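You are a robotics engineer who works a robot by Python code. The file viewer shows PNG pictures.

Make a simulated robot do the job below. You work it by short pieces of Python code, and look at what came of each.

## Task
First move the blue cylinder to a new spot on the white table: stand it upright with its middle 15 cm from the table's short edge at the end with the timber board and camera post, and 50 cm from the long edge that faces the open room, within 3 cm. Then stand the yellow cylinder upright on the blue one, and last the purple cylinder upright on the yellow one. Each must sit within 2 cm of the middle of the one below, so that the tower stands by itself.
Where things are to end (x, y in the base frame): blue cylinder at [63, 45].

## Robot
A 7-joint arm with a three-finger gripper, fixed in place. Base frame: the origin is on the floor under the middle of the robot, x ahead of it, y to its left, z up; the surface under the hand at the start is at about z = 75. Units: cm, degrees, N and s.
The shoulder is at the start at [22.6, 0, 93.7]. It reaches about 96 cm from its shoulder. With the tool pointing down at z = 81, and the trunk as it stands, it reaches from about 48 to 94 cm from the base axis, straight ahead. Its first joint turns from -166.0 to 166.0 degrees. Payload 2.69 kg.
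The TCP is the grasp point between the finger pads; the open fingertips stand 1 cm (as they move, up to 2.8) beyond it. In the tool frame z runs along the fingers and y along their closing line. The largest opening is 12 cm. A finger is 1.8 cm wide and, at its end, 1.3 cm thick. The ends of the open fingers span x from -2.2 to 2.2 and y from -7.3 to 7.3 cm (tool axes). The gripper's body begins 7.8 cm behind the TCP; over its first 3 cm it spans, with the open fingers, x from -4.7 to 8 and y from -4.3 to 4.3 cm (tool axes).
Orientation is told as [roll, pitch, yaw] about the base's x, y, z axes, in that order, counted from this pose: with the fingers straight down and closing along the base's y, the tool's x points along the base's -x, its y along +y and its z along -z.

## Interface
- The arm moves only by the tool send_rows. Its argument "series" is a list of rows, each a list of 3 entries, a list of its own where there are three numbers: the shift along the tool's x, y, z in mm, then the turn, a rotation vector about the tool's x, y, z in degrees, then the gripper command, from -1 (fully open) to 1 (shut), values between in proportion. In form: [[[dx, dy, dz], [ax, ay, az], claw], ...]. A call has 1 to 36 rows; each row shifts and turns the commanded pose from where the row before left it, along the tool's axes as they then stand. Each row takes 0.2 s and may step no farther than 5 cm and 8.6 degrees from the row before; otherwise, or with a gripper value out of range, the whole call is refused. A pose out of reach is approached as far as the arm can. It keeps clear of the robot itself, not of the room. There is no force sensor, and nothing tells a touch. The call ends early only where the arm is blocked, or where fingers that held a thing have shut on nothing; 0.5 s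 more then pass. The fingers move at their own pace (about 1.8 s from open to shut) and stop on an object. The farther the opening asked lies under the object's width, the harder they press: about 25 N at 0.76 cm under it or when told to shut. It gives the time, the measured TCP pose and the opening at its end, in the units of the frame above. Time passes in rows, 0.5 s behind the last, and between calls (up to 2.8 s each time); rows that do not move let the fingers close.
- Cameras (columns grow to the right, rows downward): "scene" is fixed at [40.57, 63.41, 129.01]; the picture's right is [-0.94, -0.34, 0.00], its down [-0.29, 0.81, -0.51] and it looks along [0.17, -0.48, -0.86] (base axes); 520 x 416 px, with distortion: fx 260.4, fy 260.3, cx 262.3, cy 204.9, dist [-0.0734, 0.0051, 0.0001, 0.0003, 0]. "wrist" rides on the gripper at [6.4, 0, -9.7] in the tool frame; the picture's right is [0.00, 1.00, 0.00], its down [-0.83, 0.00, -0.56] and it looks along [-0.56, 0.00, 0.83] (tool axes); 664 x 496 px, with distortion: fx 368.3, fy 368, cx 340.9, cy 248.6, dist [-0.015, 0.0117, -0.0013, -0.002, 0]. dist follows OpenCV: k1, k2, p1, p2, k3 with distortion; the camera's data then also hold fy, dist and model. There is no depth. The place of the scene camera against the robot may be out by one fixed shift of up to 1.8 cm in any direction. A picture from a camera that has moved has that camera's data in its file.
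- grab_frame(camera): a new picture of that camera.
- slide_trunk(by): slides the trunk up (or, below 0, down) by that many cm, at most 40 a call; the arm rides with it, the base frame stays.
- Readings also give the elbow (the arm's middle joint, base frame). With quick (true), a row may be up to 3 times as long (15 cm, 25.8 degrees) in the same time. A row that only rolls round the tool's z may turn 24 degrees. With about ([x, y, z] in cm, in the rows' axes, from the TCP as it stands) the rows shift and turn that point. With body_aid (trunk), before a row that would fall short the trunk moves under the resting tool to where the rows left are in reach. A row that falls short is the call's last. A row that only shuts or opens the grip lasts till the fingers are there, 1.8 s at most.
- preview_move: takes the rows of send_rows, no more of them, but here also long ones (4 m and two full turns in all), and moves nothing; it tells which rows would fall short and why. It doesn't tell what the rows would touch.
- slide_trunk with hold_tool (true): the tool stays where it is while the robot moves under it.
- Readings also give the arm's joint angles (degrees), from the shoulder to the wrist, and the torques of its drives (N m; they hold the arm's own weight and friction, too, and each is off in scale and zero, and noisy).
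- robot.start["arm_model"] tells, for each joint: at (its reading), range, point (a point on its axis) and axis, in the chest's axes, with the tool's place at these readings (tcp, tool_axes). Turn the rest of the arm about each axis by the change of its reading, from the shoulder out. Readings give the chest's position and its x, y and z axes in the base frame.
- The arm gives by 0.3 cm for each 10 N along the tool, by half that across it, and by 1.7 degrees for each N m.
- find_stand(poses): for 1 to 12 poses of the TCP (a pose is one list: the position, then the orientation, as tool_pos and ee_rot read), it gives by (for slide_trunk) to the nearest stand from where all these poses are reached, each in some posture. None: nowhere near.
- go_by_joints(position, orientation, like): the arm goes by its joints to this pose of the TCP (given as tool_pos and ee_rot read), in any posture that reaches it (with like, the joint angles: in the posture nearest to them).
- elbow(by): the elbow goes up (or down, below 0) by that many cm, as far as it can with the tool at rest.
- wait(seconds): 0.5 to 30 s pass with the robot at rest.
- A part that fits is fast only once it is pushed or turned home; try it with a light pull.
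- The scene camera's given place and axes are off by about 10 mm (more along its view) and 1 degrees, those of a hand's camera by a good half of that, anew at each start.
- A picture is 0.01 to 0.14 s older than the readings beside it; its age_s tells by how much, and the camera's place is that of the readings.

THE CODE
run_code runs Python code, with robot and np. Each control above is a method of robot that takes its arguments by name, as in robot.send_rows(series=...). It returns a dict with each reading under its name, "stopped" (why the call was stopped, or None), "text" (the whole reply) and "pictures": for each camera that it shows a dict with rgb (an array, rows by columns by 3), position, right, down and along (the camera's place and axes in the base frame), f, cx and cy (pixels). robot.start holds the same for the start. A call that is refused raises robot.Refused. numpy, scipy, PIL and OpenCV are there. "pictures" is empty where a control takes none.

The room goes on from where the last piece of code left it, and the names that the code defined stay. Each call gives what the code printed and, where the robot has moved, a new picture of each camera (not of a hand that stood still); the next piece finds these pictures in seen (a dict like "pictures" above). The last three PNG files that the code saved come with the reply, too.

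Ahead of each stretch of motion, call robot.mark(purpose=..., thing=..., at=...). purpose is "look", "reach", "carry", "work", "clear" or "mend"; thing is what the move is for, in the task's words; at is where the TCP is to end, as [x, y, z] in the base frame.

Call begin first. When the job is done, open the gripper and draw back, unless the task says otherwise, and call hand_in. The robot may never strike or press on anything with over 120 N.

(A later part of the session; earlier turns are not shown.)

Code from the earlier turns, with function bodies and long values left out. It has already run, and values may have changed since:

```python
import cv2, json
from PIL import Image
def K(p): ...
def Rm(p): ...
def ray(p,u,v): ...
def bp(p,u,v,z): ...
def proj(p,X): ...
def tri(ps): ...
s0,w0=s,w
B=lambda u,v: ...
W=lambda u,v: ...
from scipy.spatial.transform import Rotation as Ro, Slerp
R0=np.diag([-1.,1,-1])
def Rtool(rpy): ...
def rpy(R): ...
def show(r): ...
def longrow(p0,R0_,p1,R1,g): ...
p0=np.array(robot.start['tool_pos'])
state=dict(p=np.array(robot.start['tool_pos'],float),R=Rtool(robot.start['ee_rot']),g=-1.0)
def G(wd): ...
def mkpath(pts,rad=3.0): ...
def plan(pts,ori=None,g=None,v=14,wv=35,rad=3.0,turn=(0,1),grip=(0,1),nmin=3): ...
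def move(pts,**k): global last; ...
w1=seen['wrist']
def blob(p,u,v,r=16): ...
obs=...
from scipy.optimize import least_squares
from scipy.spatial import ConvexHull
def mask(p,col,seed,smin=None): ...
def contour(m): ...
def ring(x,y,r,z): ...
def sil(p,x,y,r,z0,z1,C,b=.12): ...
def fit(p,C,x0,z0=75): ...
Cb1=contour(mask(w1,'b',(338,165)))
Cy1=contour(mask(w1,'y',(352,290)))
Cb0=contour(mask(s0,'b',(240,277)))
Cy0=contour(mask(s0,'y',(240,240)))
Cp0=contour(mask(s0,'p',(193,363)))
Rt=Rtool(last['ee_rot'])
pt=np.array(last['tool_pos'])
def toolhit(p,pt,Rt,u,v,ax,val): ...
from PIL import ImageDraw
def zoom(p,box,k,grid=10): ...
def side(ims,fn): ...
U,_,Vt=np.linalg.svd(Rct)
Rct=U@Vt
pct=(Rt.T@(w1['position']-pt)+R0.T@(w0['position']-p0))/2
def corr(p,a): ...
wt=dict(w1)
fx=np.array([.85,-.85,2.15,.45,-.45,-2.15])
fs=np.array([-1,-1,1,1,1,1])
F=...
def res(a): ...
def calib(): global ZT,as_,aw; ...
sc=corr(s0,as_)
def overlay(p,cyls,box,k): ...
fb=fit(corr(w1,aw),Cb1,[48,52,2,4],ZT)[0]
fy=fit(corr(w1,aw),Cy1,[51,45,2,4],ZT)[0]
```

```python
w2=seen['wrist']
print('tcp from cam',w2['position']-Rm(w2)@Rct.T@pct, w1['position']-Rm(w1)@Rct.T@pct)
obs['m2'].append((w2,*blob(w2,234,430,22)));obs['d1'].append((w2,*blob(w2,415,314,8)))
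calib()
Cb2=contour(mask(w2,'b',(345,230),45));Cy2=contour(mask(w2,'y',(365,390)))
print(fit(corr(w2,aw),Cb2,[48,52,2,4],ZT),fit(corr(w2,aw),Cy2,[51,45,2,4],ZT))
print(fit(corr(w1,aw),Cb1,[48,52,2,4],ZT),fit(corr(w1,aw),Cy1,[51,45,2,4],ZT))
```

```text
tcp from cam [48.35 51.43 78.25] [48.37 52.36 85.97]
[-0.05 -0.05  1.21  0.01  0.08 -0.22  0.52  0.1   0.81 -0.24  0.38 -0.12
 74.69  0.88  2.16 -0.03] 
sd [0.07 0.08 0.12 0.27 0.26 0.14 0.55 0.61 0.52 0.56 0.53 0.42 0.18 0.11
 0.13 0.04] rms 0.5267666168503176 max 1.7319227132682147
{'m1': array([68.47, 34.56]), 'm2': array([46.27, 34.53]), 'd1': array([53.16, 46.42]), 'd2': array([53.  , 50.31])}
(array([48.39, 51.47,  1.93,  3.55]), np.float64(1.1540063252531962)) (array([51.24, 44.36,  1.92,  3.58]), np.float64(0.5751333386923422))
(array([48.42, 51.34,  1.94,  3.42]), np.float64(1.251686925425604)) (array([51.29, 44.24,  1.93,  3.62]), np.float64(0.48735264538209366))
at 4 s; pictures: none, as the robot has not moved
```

```python
def grip(g):
    global last
    r=robot.send_rows(series=[[[0,0,0],[0,0,0],g]]);state['g']=g;print(r['text']);last=r;return r
r=grip(1.0)
```

```text
clock: 5.5
tool_pos: [48.29, 51.34, 78.42]
ee_rot: [-0.1, -0.1, -75.1]
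width: 3.9
joint angles: [-20.9, 106.9, -96.5, 84.5, -72.5, 85.5, -1.2]
joint torques: [-1.34, 20.1, 8.0, -1.91, 0.15, -0.19, -0.01]
elbow: [53.77, 15.66, 103.65]
joints allow a turn about the tool's z of: [180.0, -170.0]
trunk travel left (down, up): [-51.4, 9.9]
chest position: [12.56, -0.04, 93.64]
chest axes: [[1.0, 0.0, 0.0], [0.0, 1.0, 0.0], [0.0, 0.0, 1.0]]
at 6 s; pictures: scene, wrist
```

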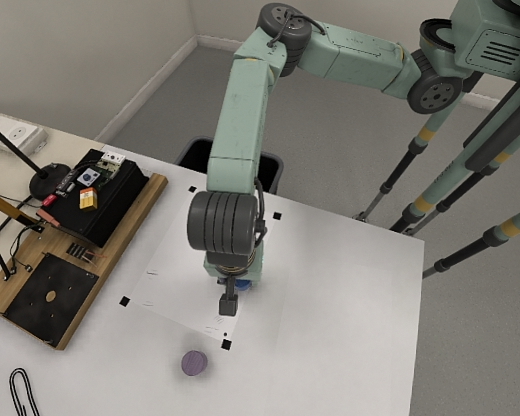

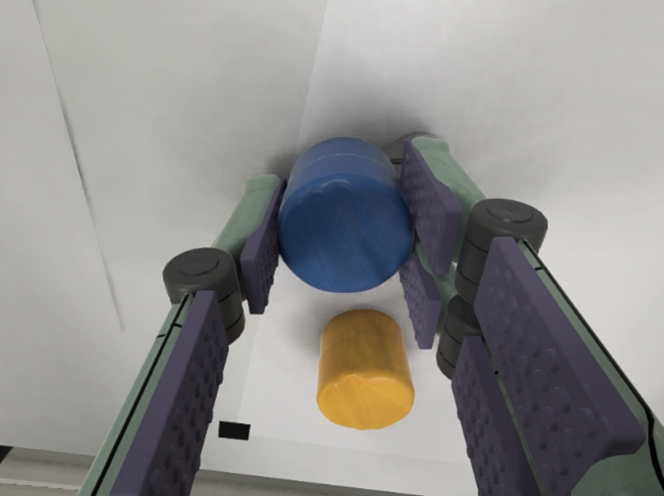

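```python
w3=seen['wrist']
robot.mark(purpose='carry',thing='blue cylinder',at=[63,44.9,78.4])
r=move([[48.4,51.4,84.5],[63,44.9,84.5],[63,44.9,78.38]],v=9,rad=3)
```

```text
15 rows; cmd [63.   44.9  78.38] [  0.   0. -75.] stopped None
clock: 8.8
tool_pos: [62.91, 44.86, 78.55]
ee_rot: [-0.1, -0.1, -75.0]
width: 3.83
joint angles: [-9.6, 104.8, -95.9, 76.5, -74.2, 87.9, -19.9]
joint torques: [-2.03, 20.61, 7.63, -1.89, 0.13, -0.34, -0.05]
elbow: [56.37, 9.4, 102.59]
joints allow a turn about the tool's z of: [200.0, -150.0]
trunk travel left (down, up): [-51.4, 9.9]
chest position: [12.55, -0.05, 93.64]
chest axes: [[1.0, 0.0, 0.0002], [0.0, 1.0, 0.0002], [-0.0002, -0.0002, 1.0]]
at 9 s; pictures: scene, wrist
```

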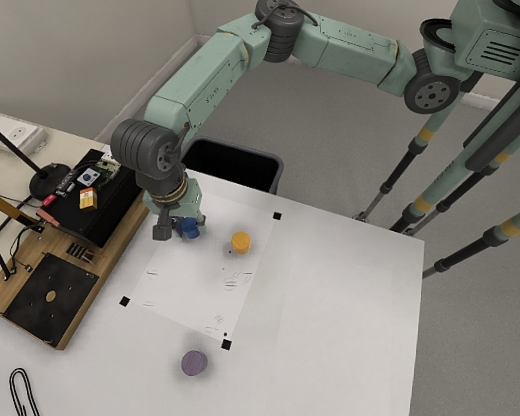

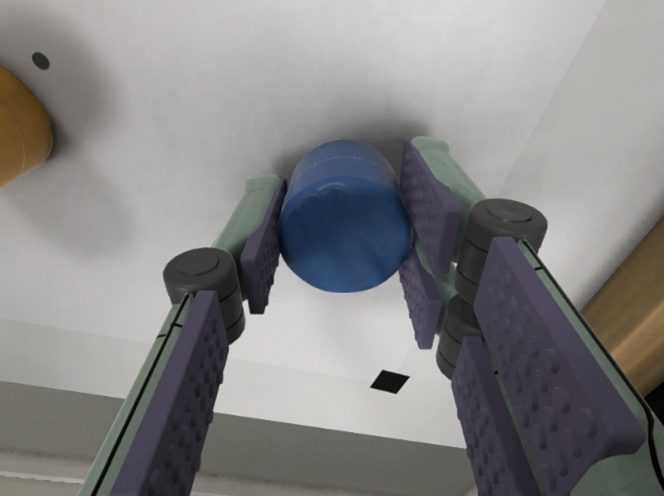

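```python
w4=seen['wrist']
obs['m1'].append((w4,*blob(w4,390,381,25)));obs['d1'].append((w4,*blob(w4,41,61,13)))
calib()
Cb4=contour(mask(w4,'b',(345,230),45));print('blue',fit(corr(w4,aw),Cb4,[63,45,2,4],ZT))
print('yellow',fit(corr(w2,aw),Cy2,[51,45,2,4],ZT),fit(corr(w1,aw),Cy1,[51,45,2,4],ZT))
robot.mark(purpose='clear',thing='blue cylinder',at=[63,44.9,78.4])
grip(G(7))
robot.mark(purpose='reach',thing='yellow cylinder',at=[51.3,44.35,78.4])
r=move([[63,44.9,84.5],[51.3,44.35,84.5],[51.3,44.35,78.4]],v=11,rad=2.5)
```

```text
[-0.08 -0.07  1.24 -0.06  0.2  -0.18  0.61  0.21  0.99 -0.2   0.26 -0.08
 74.83  0.89  2.16 -0.04] 
sd [0.06 0.08 0.12 0.22 0.23 0.13 0.54 0.59 0.47 0.55 0.51 0.39 0.14 0.11
 0.12 0.04] rms 0.5406716169573131 max 1.7684181683439655
{'m1': array([68.39, 34.69]), 'm2': array([46.29, 34.73]), 'd1': array([53.09, 46.51]), 'd2': array([52.97, 50.36])}
blue (array([63.01, 44.72,  2.01,  3.31]), np.float64(2.427828868208991))
yellow (array([51.19, 44.51,  1.9 ,  3.54]), np.float64(0.5727674211902051)) (array([51.28, 44.33,  1.92,  3.59]), np.float64(0.48481870584326053))
clock: 9.5
tool_pos: [62.9, 44.84, 78.34]
ee_rot: [-0.1, -0.1, -75.0]
width: 7.03
joint angles: [-9.6, 104.7, -96.0, 76.6, -74.3, 87.9, -19.8]
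joint torques: [-1.08, 21.54, 8.16, -1.74, 0.2, -0.15, -0.07]
elbow: [56.27, 9.07, 102.18]
joints allow a turn about the tool's z of: [200.0, -150.0]
trunk travel left (down, up): [-51.4, 9.9]
chest position: [12.56, -0.04, 93.63]
chest axes: [[1.0, 0.0, 0.0], [0.0, 1.0, 0.0], [0.0, 0.0, 1.0]]
11 rows; cmd [51.3  44.35 78.4 ] [  0.   0. -75.] stopped None
clock: 12.0
tool_pos: [51.09, 44.31, 78.49]
ee_rot: [-0.2, -0.1, -75.0]
width: 7.03
joint angles: [-8.5, 105.3, -91.6, 96.0, -74.9, 87.0, -1.0]
joint torques: [-0.94, 18.01, 8.24, -1.59, 0.04, -0.26, 0.04]
elbow: [56.47, 8.74, 103.16]
joints allow a turn about the tool's z of: [180.0, -170.0]
trunk travel left (down, up): [-51.4, 9.9]
chest position: [12.56, -0.04, 93.69]
chest axes: [[1.0, 0.0, 0.0], [0.0, 1.0, 0.0], [0.0, 0.0, 1.0]]
at 12 s; pictures: scene, wrist
```

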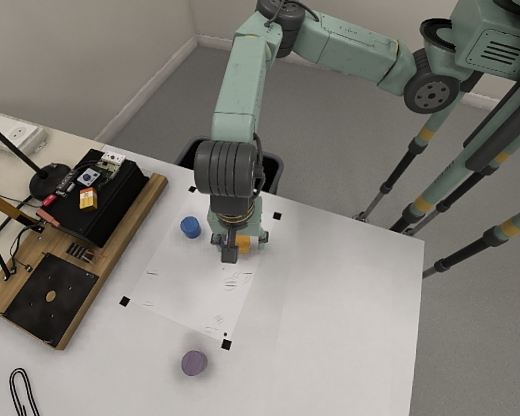

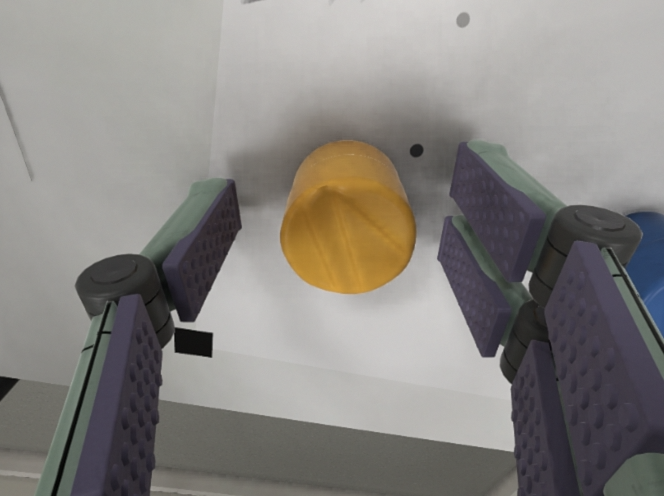

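```python
w5=seen['wrist'];s5=seen['scene']
obs['m2'].append((w5,193.5,342.3));obs['d1'].append((w5,*blob(w5,416,150,11)));obs['d2'].append((w5,*blob(w5,463,20,12)))
calib()
Cy5=contour(mask(w5,'y',(345,230)))
def sil2(p,x,y,r,z0,z1,C,b):
    pts=[]
    for a in np.linspace(0,np.pi/2,5):
        rr=r-b+b*np.cos(a);dz=b-b*np.sin(a);pts+= [ring(x,y,rr,z0+dz),ring(x,y,rr,z1-dz)]
    E=ConvexHull(proj(p,np.concatenate(pts))).equations
    return (C@E[:,:2].T+E[:,2]).max(1)+.5
def hullc(C):
    m=np.zeros((496,664),np.uint8);cv2.fillConvexPoly(m,cv2.convexHull(C.astype(np.int32)),1);return contour(m)
def jfit(views,x0,z0):
    def f(a):
        r=[]
        for i,(p,C) in enumerate(views):
            d=a[5+3*i:8+3*i]
            r+=list(sil2(corr(p,aw if p['f']>300 else as_),a[0]+d[0],a[1]+d[1],a[2],z0+d[2],z0+d[2]+a[3],C,a[4])/3)+list(d/.1)
        return np.array(r)
    return least_squares(f,np.r_[x0,np.zeros(3*len(views))]).x
print('Y',jfit([(w1,Cy1),(w2,Cy2),(w5,Cy5)],[51.2,44.4,1.95,3.6,.2],ZT))
Cb1=hullc(contour(mask(w1,'b',(338,165),30)));Cb2=hullc(contour(mask(w2,'b',(345,230),35)));Cb5=contour(mask(s5,'b',(190,226),40))
print('B',jfit([(w1,Cb1),(w2,Cb2)],[48.4,51.4,1.95,3.6,.2],ZT))
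print('B now scene',fit(corr(s5,as_),Cb5,[63,45,2,3.6],ZT))
side([zoom(w2,(265,125,425,440),4,0),zoom(w5,(265,125,425,440),4,0)],'a.png')
r=grip(1.0)
```

```text
[-0.05 -0.06  1.24 -0.02  0.08 -0.17  0.64  0.21  0.84 -0.19  0.29 -0.12
 74.81  0.89  2.17 -0.04] 
sd [0.05 0.08 0.12 0.2  0.2  0.13 0.53 0.59 0.45 0.55 0.5  0.37 0.13 0.11
 0.12 0.04] rms 0.5434742167090579 max 1.7652224141478228
{'m1': array([68.37, 34.67]), 'm2': array([46.24, 34.69]), 'd1': array([53.06, 46.51]), 'd2': array([52.91, 50.39])}
Y [51.22 44.37  1.93  3.52  0.15  0.04 -0.04  0.04  0.02  0.   -0.08 -0.06
  0.04  0.06]
B [48.4  51.44  1.96  3.39  0.08  0.   -0.01  0.05 -0.    0.01 -0.08]
B now scene (array([62.97, 44.82,  1.9 ,  3.68]), np.float64(0.3626561817763718))
clock: 13.4
tool_pos: [51.09, 44.29, 78.47]
ee_rot: [-0.1, -0.1, -75.1]
width: 3.82
joint angles: [-8.5, 105.3, -91.6, 96.1, -74.9, 86.9, -1.0]
joint torques: [-1.31, 18.3, 8.9, -1.86, 0.16, -0.19, -0.07]
elbow: [56.47, 8.74, 103.16]
joints allow a turn about the tool's z of: [180.0, -170.0]
trunk travel left (down, up): [-51.4, 9.9]
chest position: [12.56, -0.04, 93.69]
chest axes: [[1.0, 0.0, 0.0], [0.0, 1.0, 0.0], [0.0, 0.0, 1.0]]
at 13 s; pictures: scene, wrist, a.png
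```

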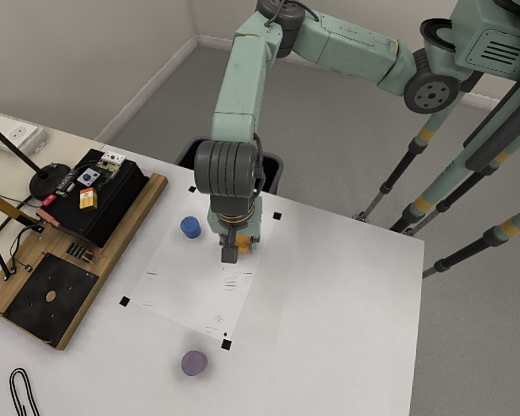

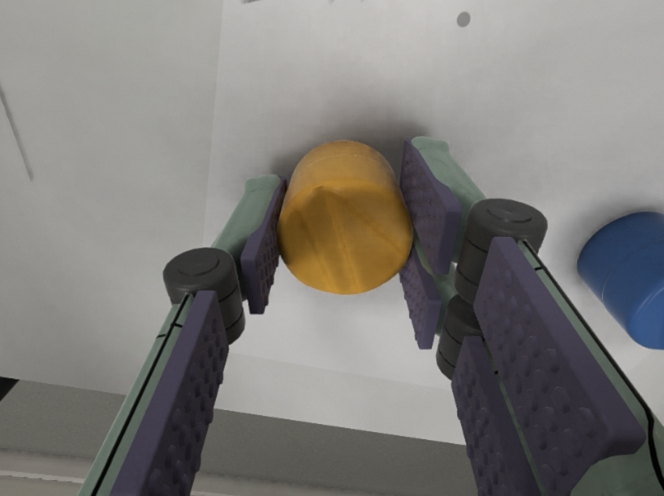

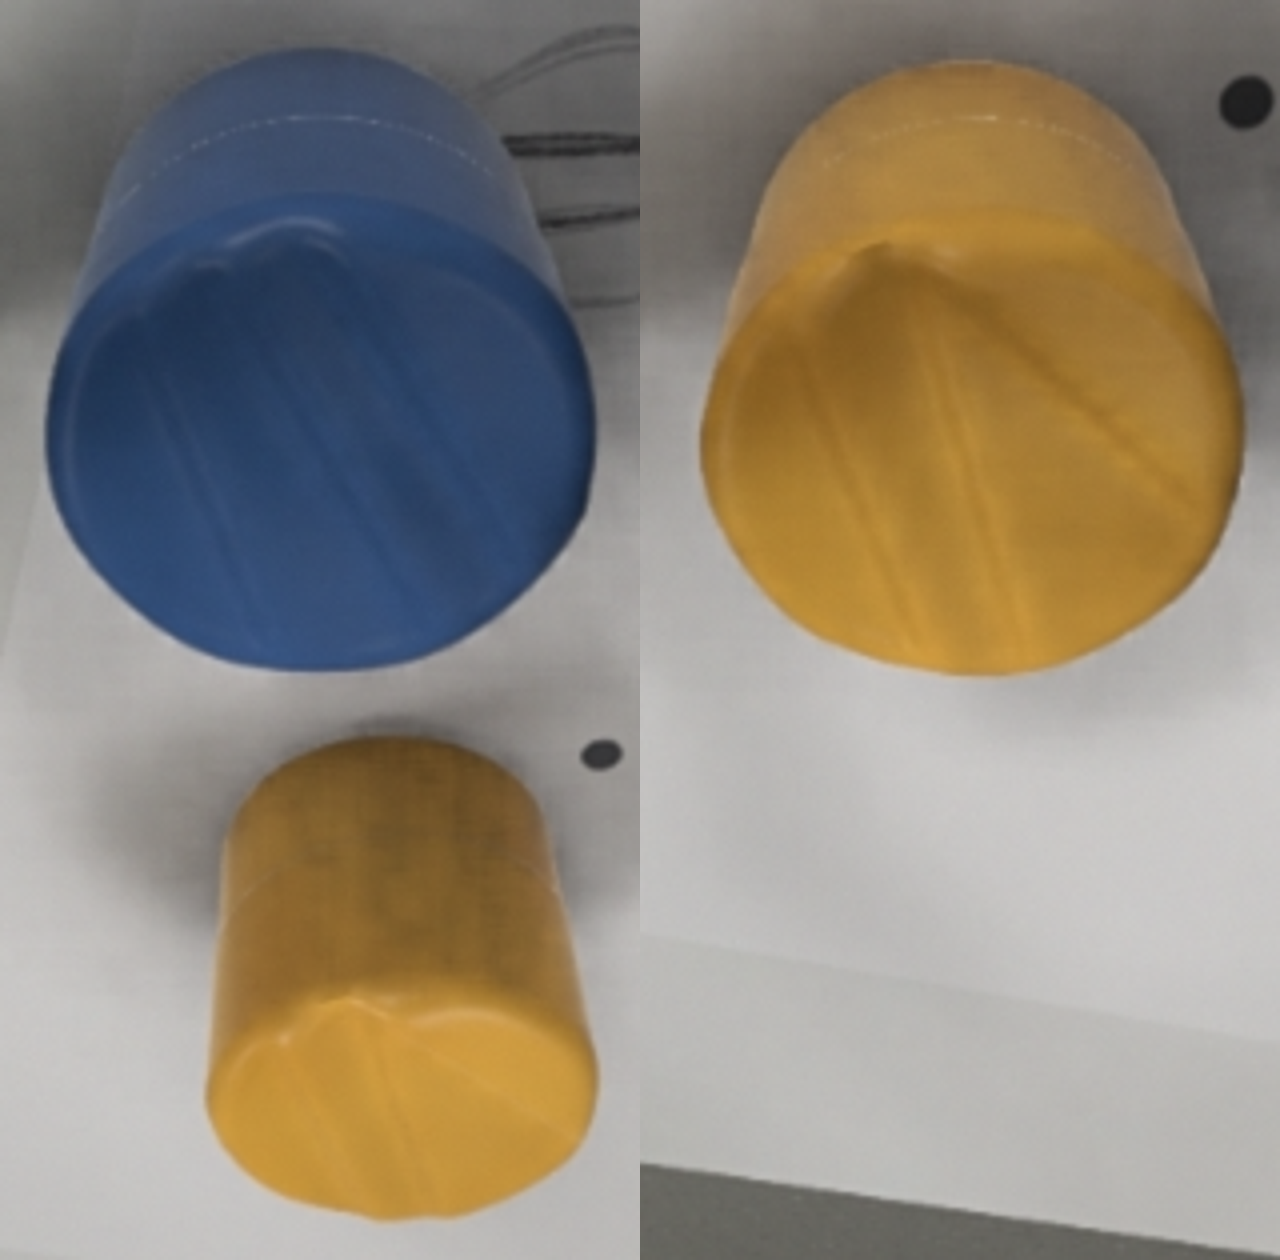

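```python
w6=seen['wrist']
C=contour(mask(w6,'b',(630,270),90))
keep=(C[:,0]<661)&~((C[:,1]>270)&((C[:,0]-578)*(345-275)-(C[:,1]-275)*(638-578)<350))
Cb6=C[keep]
a=jfit([(w6,Cb6),(s5,Cb5)],[63,44.9,1.95,3.6,.2],ZT);print(a)
im=overlay(corr(w6,aw),[(a[0],a[1],a[2],ZT,ZT+a[3])],(560,200,664,360),6);d=ImageDraw.Draw(im)
for q in (Cb6-[560,200]+.5)*6:d.point(tuple(q),fill='yellow')
im.save('a.png')
```

```text
[62.86 44.84  1.73  3.72 -0.   -0.03 -0.01 -0.06  0.03  0.01  0.02]
at 13 s; pictures: a.png
```

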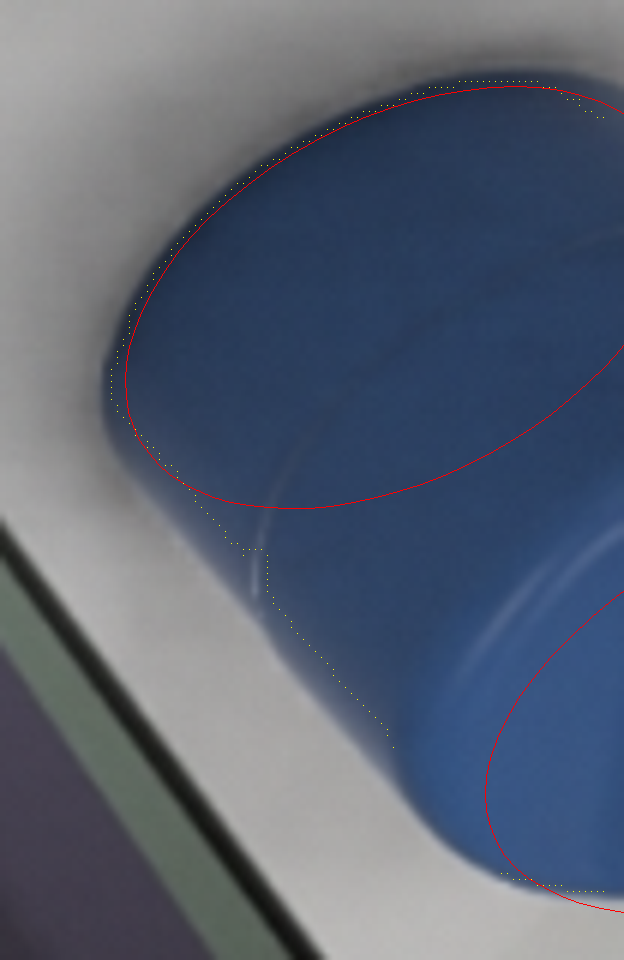

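```python
robot.mark(purpose='carry',thing='yellow cylinder',at=[63,44.9,81.9])
r=move([[51.3,44.35,85.5],[63,44.9,85.5],[63,44.9,81.9]],v=7.5,rad=3)
w7=robot.grab_frame(camera='wrist')['pictures']['wrist'];s7=robot.grab_frame(camera='scene')['pictures']['scene']
side([zoom(w6,(265,100,425,310),4,0),zoom(w7,(265,100,425,310),4,0)],'a.png')
zoom(s7,(150,185,230,255),10,0).save('b.png')
```

```text
14 rows; cmd [63.  44.9 81.9] [  0.   0. -75.] stopped None
clock: 16.4
tool_pos: [62.82, 44.81, 82.13]
ee_rot: [-0.1, -0.1, -75.0]
width: 3.82
joint angles: [-9.9, 105.2, -91.4, 74.8, -75.0, 92.8, -20.1]
joint torques: [-1.24, 19.59, 7.32, -1.05, 0.28, -0.32, 0.03]
elbow: [56.07, 9.66, 103.34]
joints allow a turn about the tool's z of: [200.0, -150.0]
trunk travel left (down, up): [-51.4, 9.9]
chest position: [12.49, 0.04, 93.73]
chest axes: [[1.0, 0.0, 0.0002], [0.0, 1.0, 0.0002], [-0.0002, -0.0002, 1.0]]
at 16 s; pictures: scene, wrist, a.png, b.png
```

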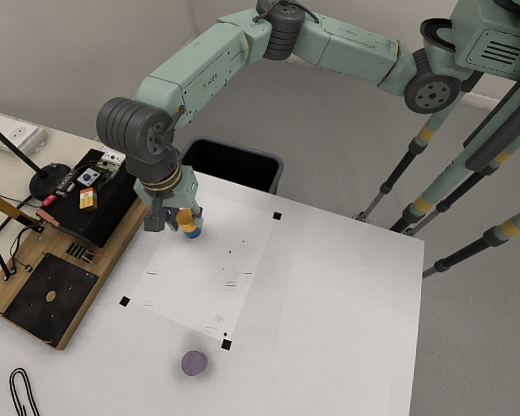

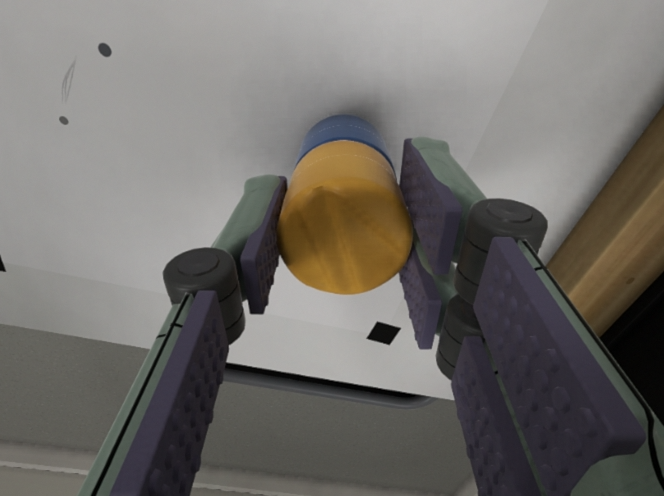

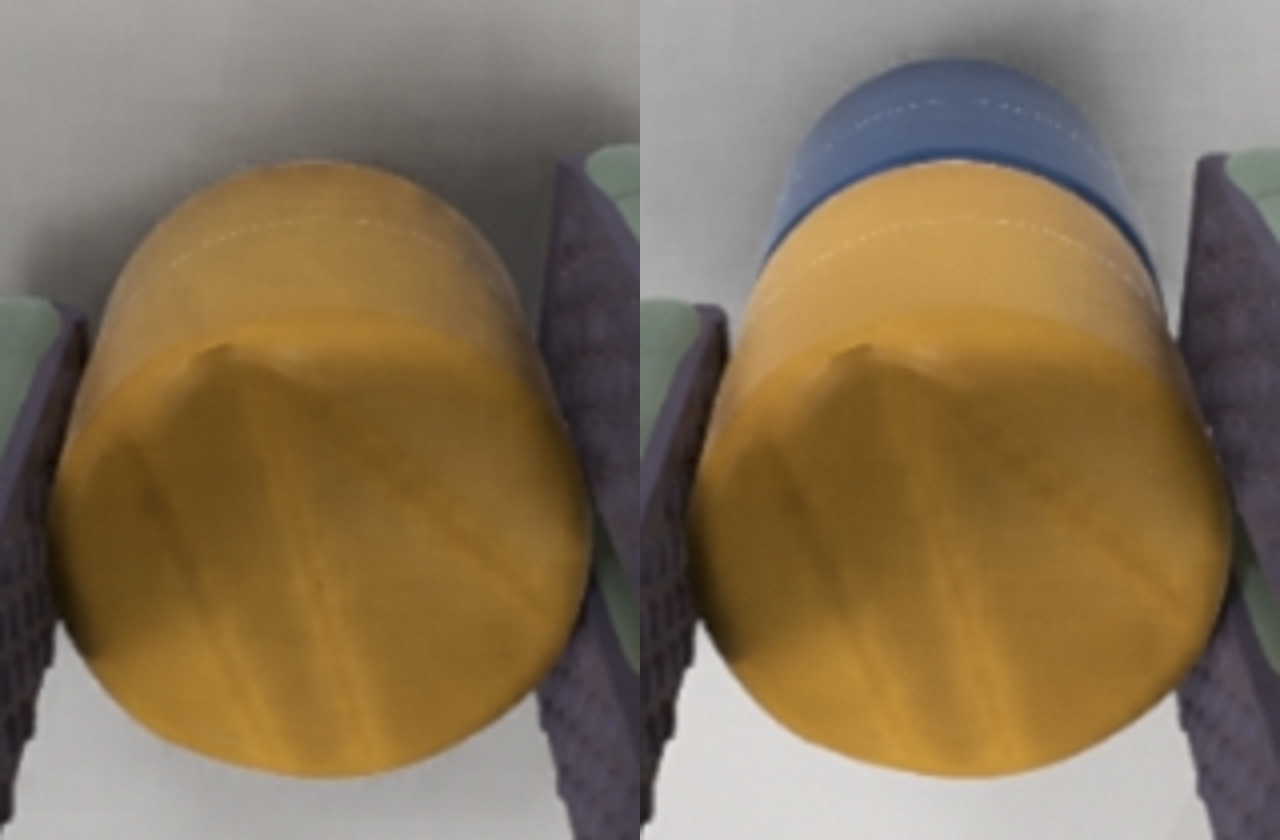

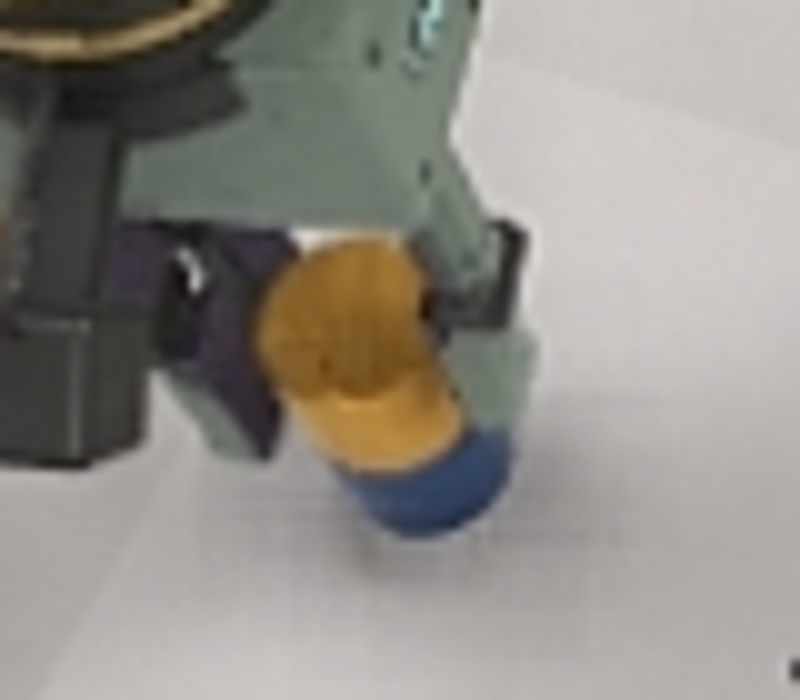

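```python
pp=bp(corr(s0,as_),160+(231+.5)/7-.5,215+(1038+.5)/7-.5,ZT+3.5);print('purple',pp)
ORI=[0,15,-108];Rp=Rtool(ORI);zt=Rp[:,2]
gp=np.array([pp[0]-1.4*zt[0],pp[1]-1.4*zt[1],78.6]);print(gp)
hov=gp+np.array([0,0,6])
rows,_=plan([[63,44.9,88.5],[hov[0]+1,hov[1]-2,88.5],hov],ori=ORI,g=G(7),turn=(.17,.92))
print(robot.preview_move(series=rows+[longrow(hov,Rp,gp,Rp,G(7))])['text'])
robot.mark(purpose='clear',thing='yellow cylinder',at=[63,44.9,81.9])
grip(G(7))
robot.mark(purpose='reach',thing='purple cylinder',at=[float(x) for x in gp])
r=move([[63,44.9,88.5],[hov[0]+1,hov[1]-2,88.5],hov],ori=ORI,turn=(.17,.92),v=12,rad=2.5)
```

```text
purple [50.38 68.03 78.31]
[50.27 67.68 78.6 ]
every row is in reach
clock: 17.4
tool_pos: [62.77, 44.82, 81.98]
ee_rot: [0.0, -0.1, -75.0]
width: 7.04
joint angles: [-9.8, 105.1, -91.4, 75.0, -75.1, 92.6, -20.0]
joint torques: [-1.2, 22.04, 8.01, -1.57, 0.15, -0.16, -0.11]
elbow: [56.56, 9.59, 103.05]
joints allow a turn about the tool's z of: [200.0, -150.0]
trunk travel left (down, up): [-51.4, 9.9]
chest position: [12.5, 0.05, 93.72]
chest axes: [[1.0, 0.0, 0.0], [0.0, 1.0, 0.0], [0.0, 0.0, 1.0]]
15 rows; cmd [50.27 67.68 84.6 ] [   0.   15. -108.] stopped None
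clock: 20.9
tool_pos: [50.19, 67.73, 84.51]
ee_rot: [-0.1, 15.1, -108.0]
width: 7.04
joint angles: [-42.0, 105.3, -95.6, 50.1, -79.8, 81.2, 20.1]
joint torques: [-1.41, 24.81, 6.34, -1.87, -0.11, -0.83, -0.06]
elbow: [46.0, 25.89, 102.81]
joints allow a turn about the tool's z of: [150.0, -190.0]
trunk travel left (down, up): [-51.4, 9.9]
chest position: [12.5, 0.05, 93.72]
chest axes: [[1.0, 0.0, 0.0], [0.0, 1.0, 0.0], [0.0, 0.0, 1.0]]
at 21 s; pictures: scene, wrist
```

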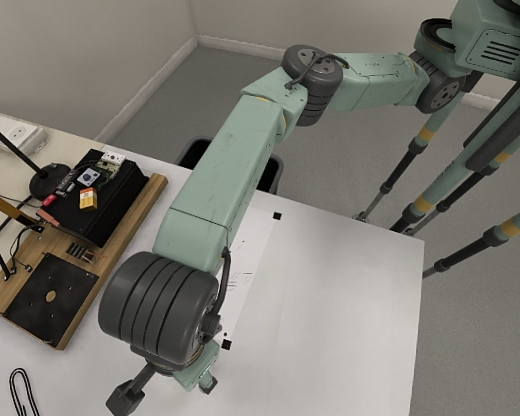

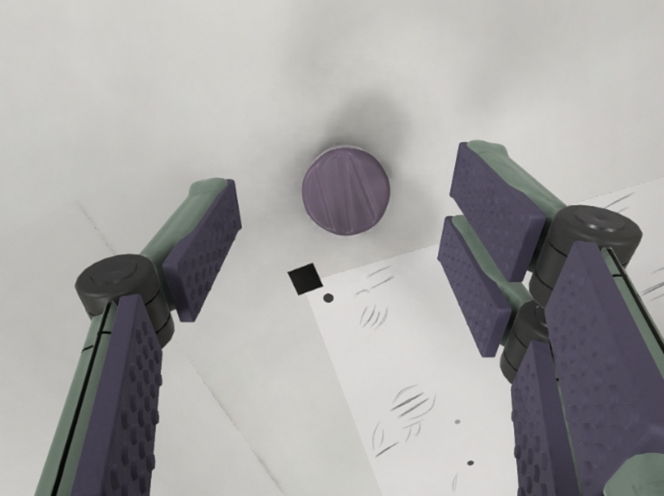

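```python
w8=seen['wrist']
obs['m4']=[(s0,*blob(s0,226,344,8)),(w8,*blob(w8,305,279,22))]
obs['d3']=[(s0,*blob(s0,225,334,3)),(w8,*blob(w8,328,298,8))]
obs['d1'].append((w8,*blob(w8,470,463,5)));obs['d2'].append((w8,*blob(w8,457,422,5)))
calib()
Cp8=hullc(contour(mask(w8,'p',(345,190),45)))
c=corr(w8,aw)
for z in (77.5,78,78.3,78.8):
    P=np.array([bp(c,u,v,z) for u,v in Cp8])
    f=least_squares(lambda a:np.hypot(P[:,0]-a[0],P[:,1]-a[1])-a[2],[50,68,2]);print(z,f.x)
print(jfit([(w8,Cp8),(s0,Cp0)],[50.4,68,1.95,3.5,.2],ZT))
print(tri([(c,*Cp8.mean(0)),(corr(s0,as_),160+(231+.5)/7-.5,215+(1038+.5)/7-.5)]))
side([zoom(w8,(285,130,405,250),6,0),zoom(s0,(174,343,214,383),18,0)],'a.png')
```

```text
[-0.05 -0.06  1.24 -0.02  0.08 -0.16  0.72  0.31  1.03 -0.1   0.19 -0.18
 74.81  0.89  2.16 -0.04] 
sd [0.05 0.07 0.11 0.17 0.18 0.12 0.5  0.56 0.26 0.53 0.47 0.32 0.13 0.11
 0.12 0.04] rms 0.5115763113085112 max 1.77318819741842
{'m1': array([68.37, 34.67]), 'm2': array([46.24, 34.69]), 'd1': array([53.06, 46.5 ]), 'd2': array([52.91, 50.39]), 'm4': array([46.65, 63.34]), 'd3': array([47.53, 61.79])}
77.5 [47.79 61.27 17.35]
78 [47.89 61.54 16.84]
78.3 [47.95 61.71 16.53]
78.8 [48.04 61.99 16.02]
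[49.63 66.18 10.09  6.67  0.   -0.57 -1.39  3.35 -0.13 -0.28 -0.5 ]
(array([49.53, 67.32, 82.95]), [np.float64(0.22038336066106293), np.float64(0.22038336066105954)])
at 21 s; pictures: a.png
```

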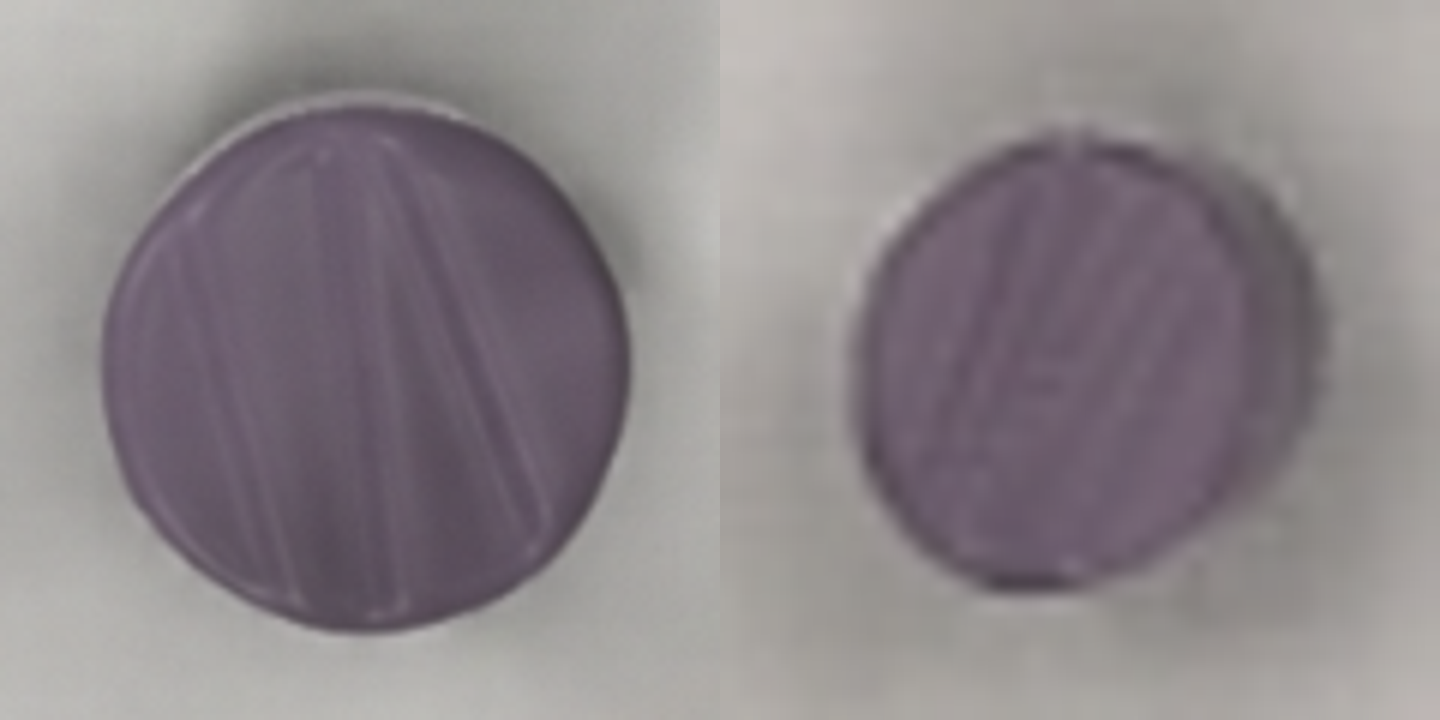

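```python
rim=np.array([(365,104),(540,178),(630,360),(565,550),(365,633),(178,552),(101,365),(180,195)])/6+[285-.5,130-.5]
for z in (77.5,78,78.3,78.8):
    P=np.array([bp(c,u,v,z) for u,v in rim])
    f=least_squares(lambda a:np.hypot(P[:,0]-a[0],P[:,1]-a[1])-a[2],[50,68,2]);print(z,f.x)
print('tcp from cam',w8['position']-Rm(w8)@Rct.T@pct)
print('bottom near edge',bp(c,285+365/6-.5,130+90/6-.5,ZT))
```

```text
77.5 [50.46 67.81  2.02]
78 [50.48 67.9   1.96]
78.3 [50.49 67.95  1.93]
78.8 [50.51 68.04  1.87]
tcp from cam [50.23 67.69 84.64]
bottom near edge [51.07 69.75 74.81]
at 21 s; pictures: none, as the robot has not moved
```

```python
pp=np.array([50.49,67.95])
gp=np.array([pp[0]-1.4*zt[0]+.05,pp[1]-1.4*zt[1],78.6]);print(gp)
robot.mark(purpose='reach',thing='purple cylinder',at=[float(x) for x in gp])
r=move([gp],v=7)
w9=r['pictures'].get('wrist')
if r and r['stopped'] is None and np.linalg.norm(np.array(r['tool_pos'])-gp)<.5: r=grip(1.0)
```

```text
[50.43 67.61 78.6 ]
5 rows; cmd [50.43 67.61 78.6 ] [   0.   15. -108.] stopped None
clock: 22.2
tool_pos: [50.15, 67.59, 78.66]
ee_rot: [0.0, 15.1, -108.0]
width: 7.04
joint angles: [-40.3, 101.2, -97.6, 54.2, -82.2, 76.3, 22.4]
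joint torques: [-1.33, 25.02, 6.65, -1.08, -0.06, -0.8, -0.06]
elbow: [47.13, 25.57, 99.97]
joints allow a turn about the tool's z of: [150.0, -190.0]
trunk travel left (down, up): [-51.4, 9.9]
chest position: [12.5, 0.05, 93.72]
chest axes: [[1.0, 0.0, 0.0], [0.0, 1.0, 0.0], [0.0, 0.0, 1.0]]
clock: 23.2
tool_pos: [50.16, 67.58, 78.66]
ee_rot: [0.0, 15.1, -108.0]
width: 3.89
joint angles: [-40.3, 101.2, -97.6, 54.3, -82.2, 76.3, 22.4]
joint torques: [-1.38, 24.93, 7.28, -1.38, -0.01, -0.67, -0.06]
elbow: [47.13, 25.57, 99.97]
joints allow a turn about the tool's z of: [150.0, -190.0]
trunk travel left (down, up): [-51.4, 9.9]
chest position: [12.5, 0.05, 93.72]
chest axes: [[1.0, 0.0, 0.0], [0.0, 1.0, 0.0], [0.0, 0.0, 1.0]]
at 23 s; pictures: scene, wrist
```

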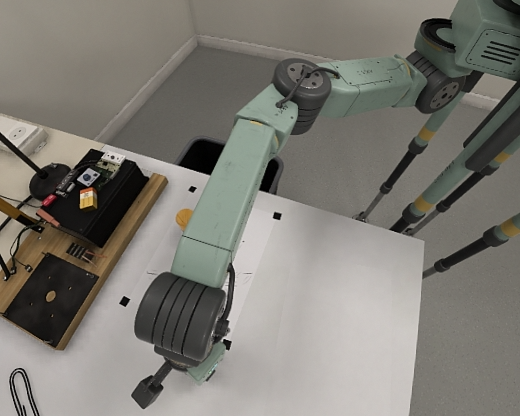

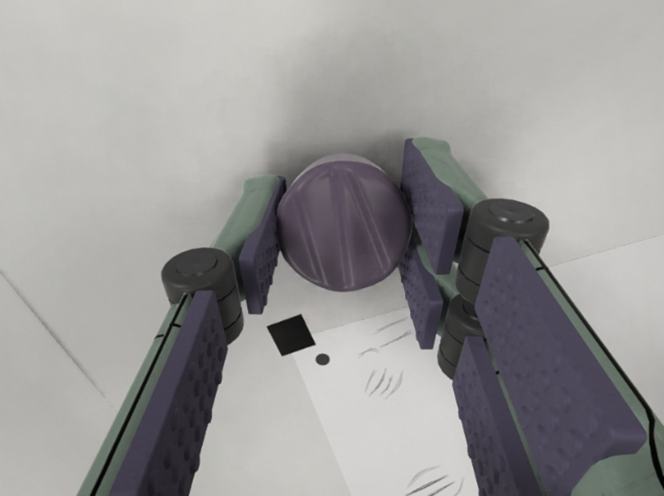

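```python
w10=seen['wrist'];s10=seen['scene']
c=corr(w10,aw);tc=w10['position']-Rm(w10)@Rct.T@pct;print('tcp',tc)
ims=[overlay(c,[(50.4,67.95,1.93,ZT,ZT+3.5)],(265,140,425,305),5)]
if w9 is not None: ims.insert(0,overlay(corr(w9,aw),[(50.4,67.95,1.93,ZT,ZT+3.5)],(265,140,425,305),5))
side(ims,'a.png')
overlay(corr(s10,as_),[(62.95,44.85,1.93,ZT+3.5,ZT+7)],(165,195,215,245),14).save('b.png')
```

```text
tcp [50.37 67.6  78.56]
at 23 s; pictures: a.png, b.png
```

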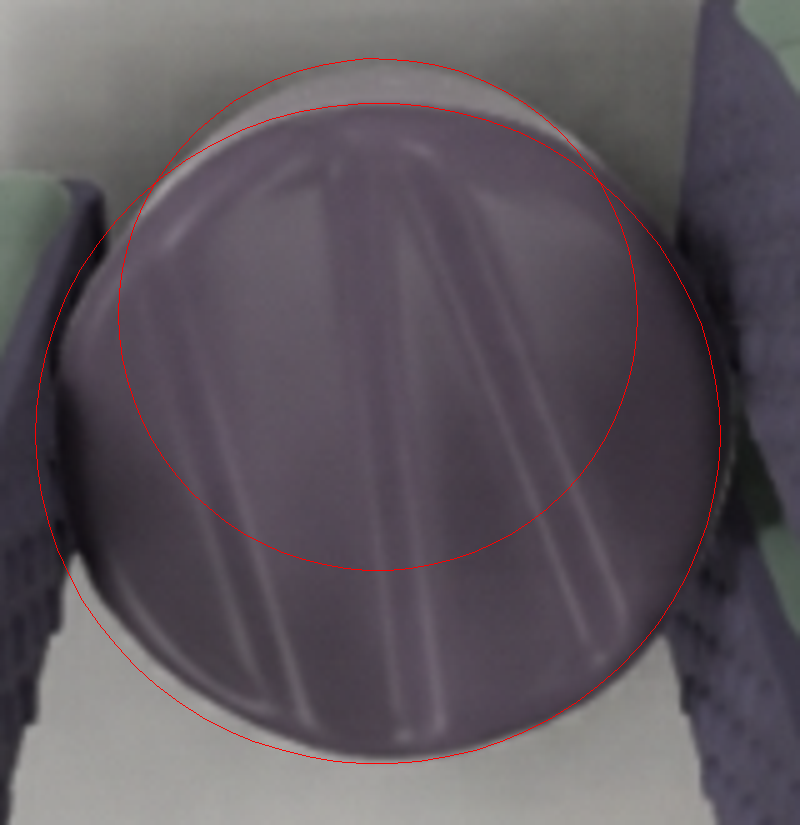

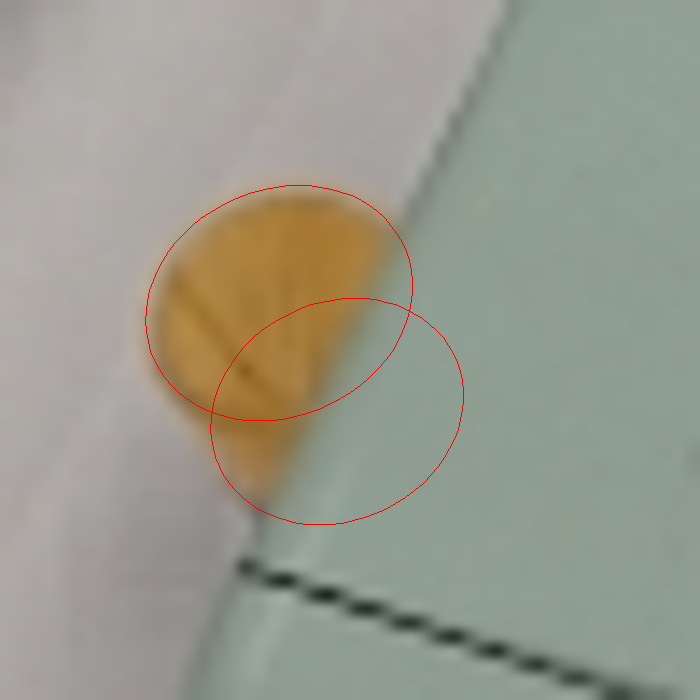

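```python
robot.mark(purpose='carry',thing='purple cylinder',at=[63.0,44.52,85.6])
r=move([[gp[0],gp[1],85],[57,56,89.3],[63.0,44.52,89.3],[63.0,44.52,87.0]],v=11,rad=4)
w11=robot.grab_frame(camera='wrist')['pictures']['wrist'];s11=robot.grab_frame(camera='scene')['pictures']['scene']
print('tcp',w11['position']-Rm(w11)@Rct.T@pct)
side([zoom(w10,(265,110,425,310),4,0),overlay(corr(w11,aw),[(62.93,44.87,1.93,ZT,ZT+7)],(265,110,425,310),4)],'a.png')
zoom(s11,(145,175,225,250),10,0).save('b.png')
```

```text
16 rows; cmd [63.   44.52 87.  ] [   0.   15. -108.] stopped None
clock: 26.7
tool_pos: [63.1, 44.49, 86.97]
ee_rot: [0.0, 15.1, -108.0]
width: 3.89
joint angles: [1.0, 109.1, -86.1, 87.5, -75.1, 79.9, 16.0]
joint torques: [-1.16, 19.3, 9.12, -1.86, 0.03, -0.83, -0.01]
elbow: [56.77, 3.12, 105.83]
joints allow a turn about the tool's z of: [160.0, -190.0]
trunk travel left (down, up): [-51.4, 9.9]
chest position: [12.5, 0.05, 93.72]
chest axes: [[1.0, 0.0, 0.0], [0.0, 1.0, 0.0], [0.0, 0.0, 1.0]]
tcp [63.16 44.66 86.96]
at 27 s; pictures: scene, wrist, a.png, b.png
```

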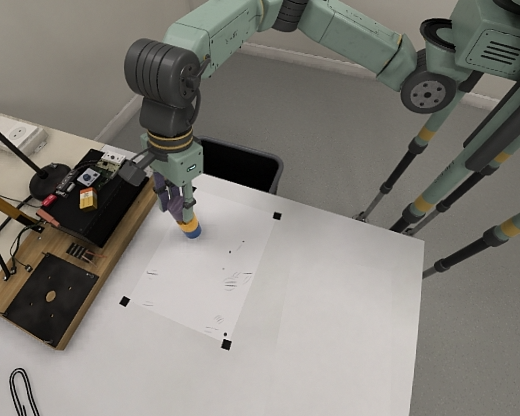

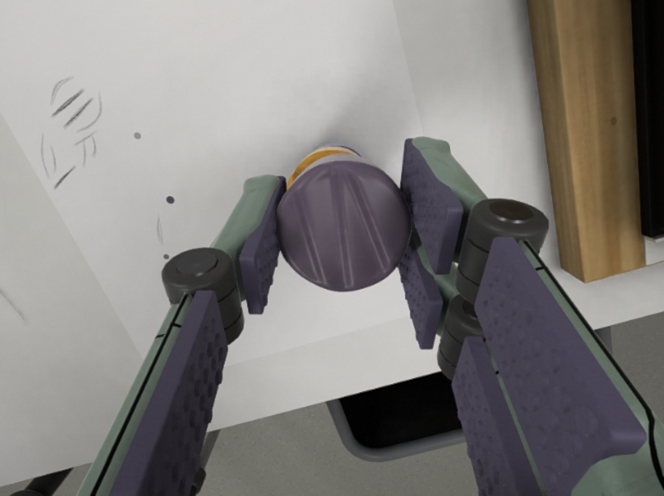

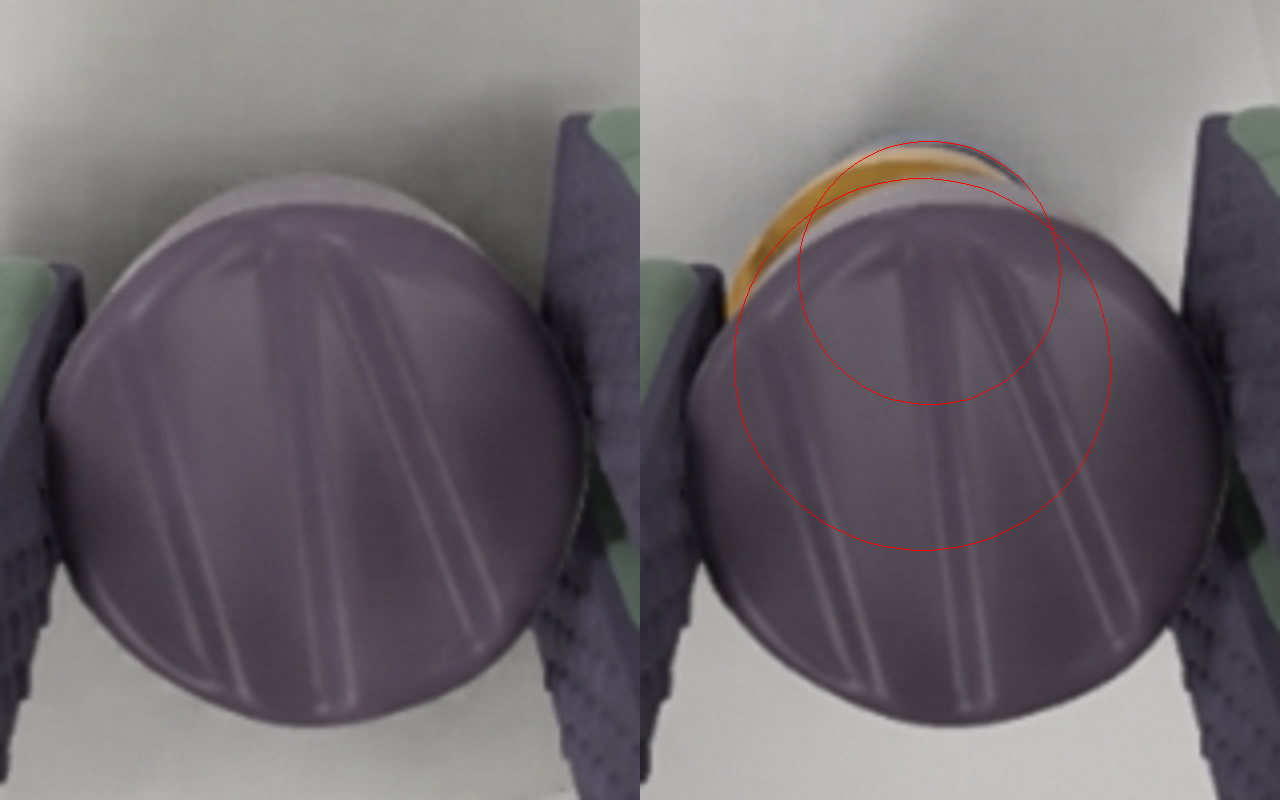

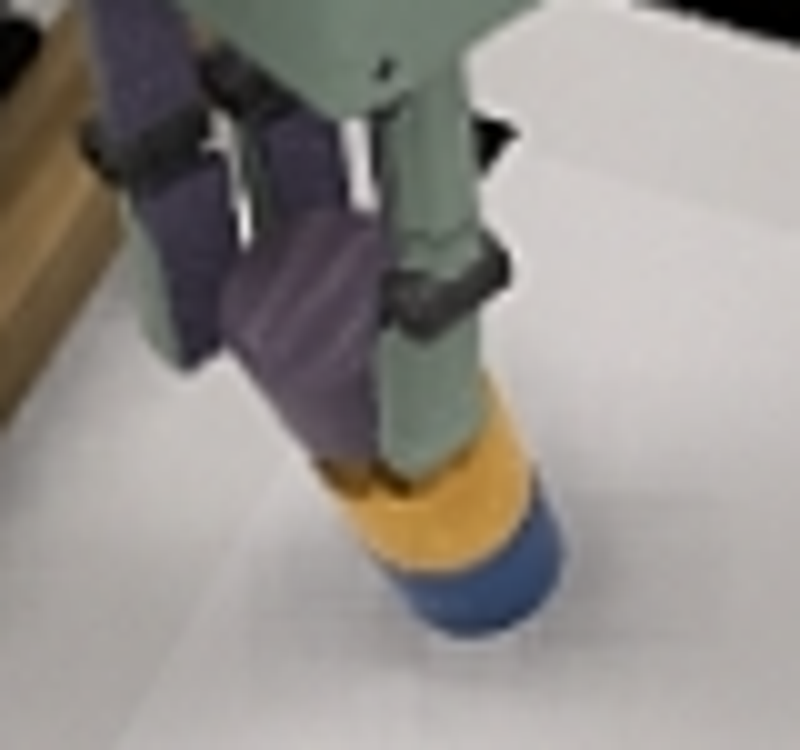

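```python
robot.mark(purpose='carry',thing='purple cylinder',at=[62.63,44.59,85.6])
r=move([[62.63,44.59,86.3],[62.63,44.59,85.6]],v=2.5,rad=.4)
w12=robot.grab_frame(camera='wrist')['pictures']['wrist'];s12=robot.grab_frame(camera='scene')['pictures']['scene']
print('tcp',w12['position']-Rm(w12)@Rct.T@pct)
side([zoom(w11,(265,110,425,310),4,0),zoom(w12,(265,110,425,310),4,0)],'a.png')
zoom(s12,(145,175,225,250),10,0).save('b.png')
```

```text
3 rows; cmd [62.63 44.59 85.6 ] [   0.   15. -108.] stopped None
clock: 27.7
tool_pos: [62.8, 44.56, 85.94]
ee_rot: [0.0, 15.3, -107.9]
width: 3.89
joint angles: [1.2, 108.5, -86.8, 89.1, -76.0, 78.6, 17.1]
joint torques: [-2.11, 16.97, 7.51, -1.63, 0.18, -0.49, -0.02]
elbow: [56.99, 2.9, 105.18]
joints allow a turn about the tool's z of: [160.0, -190.0]
trunk travel left (down, up): [-51.4, 9.9]
chest position: [12.48, 0.04, 93.73]
chest axes: [[1.0, 0.0, 0.0003], [0.0, 1.0, 0.0002], [-0.0003, -0.0002, 1.0]]
tcp [62.72 44.53 85.75]
at 28 s; pictures: scene, wrist, a.png, b.png
```

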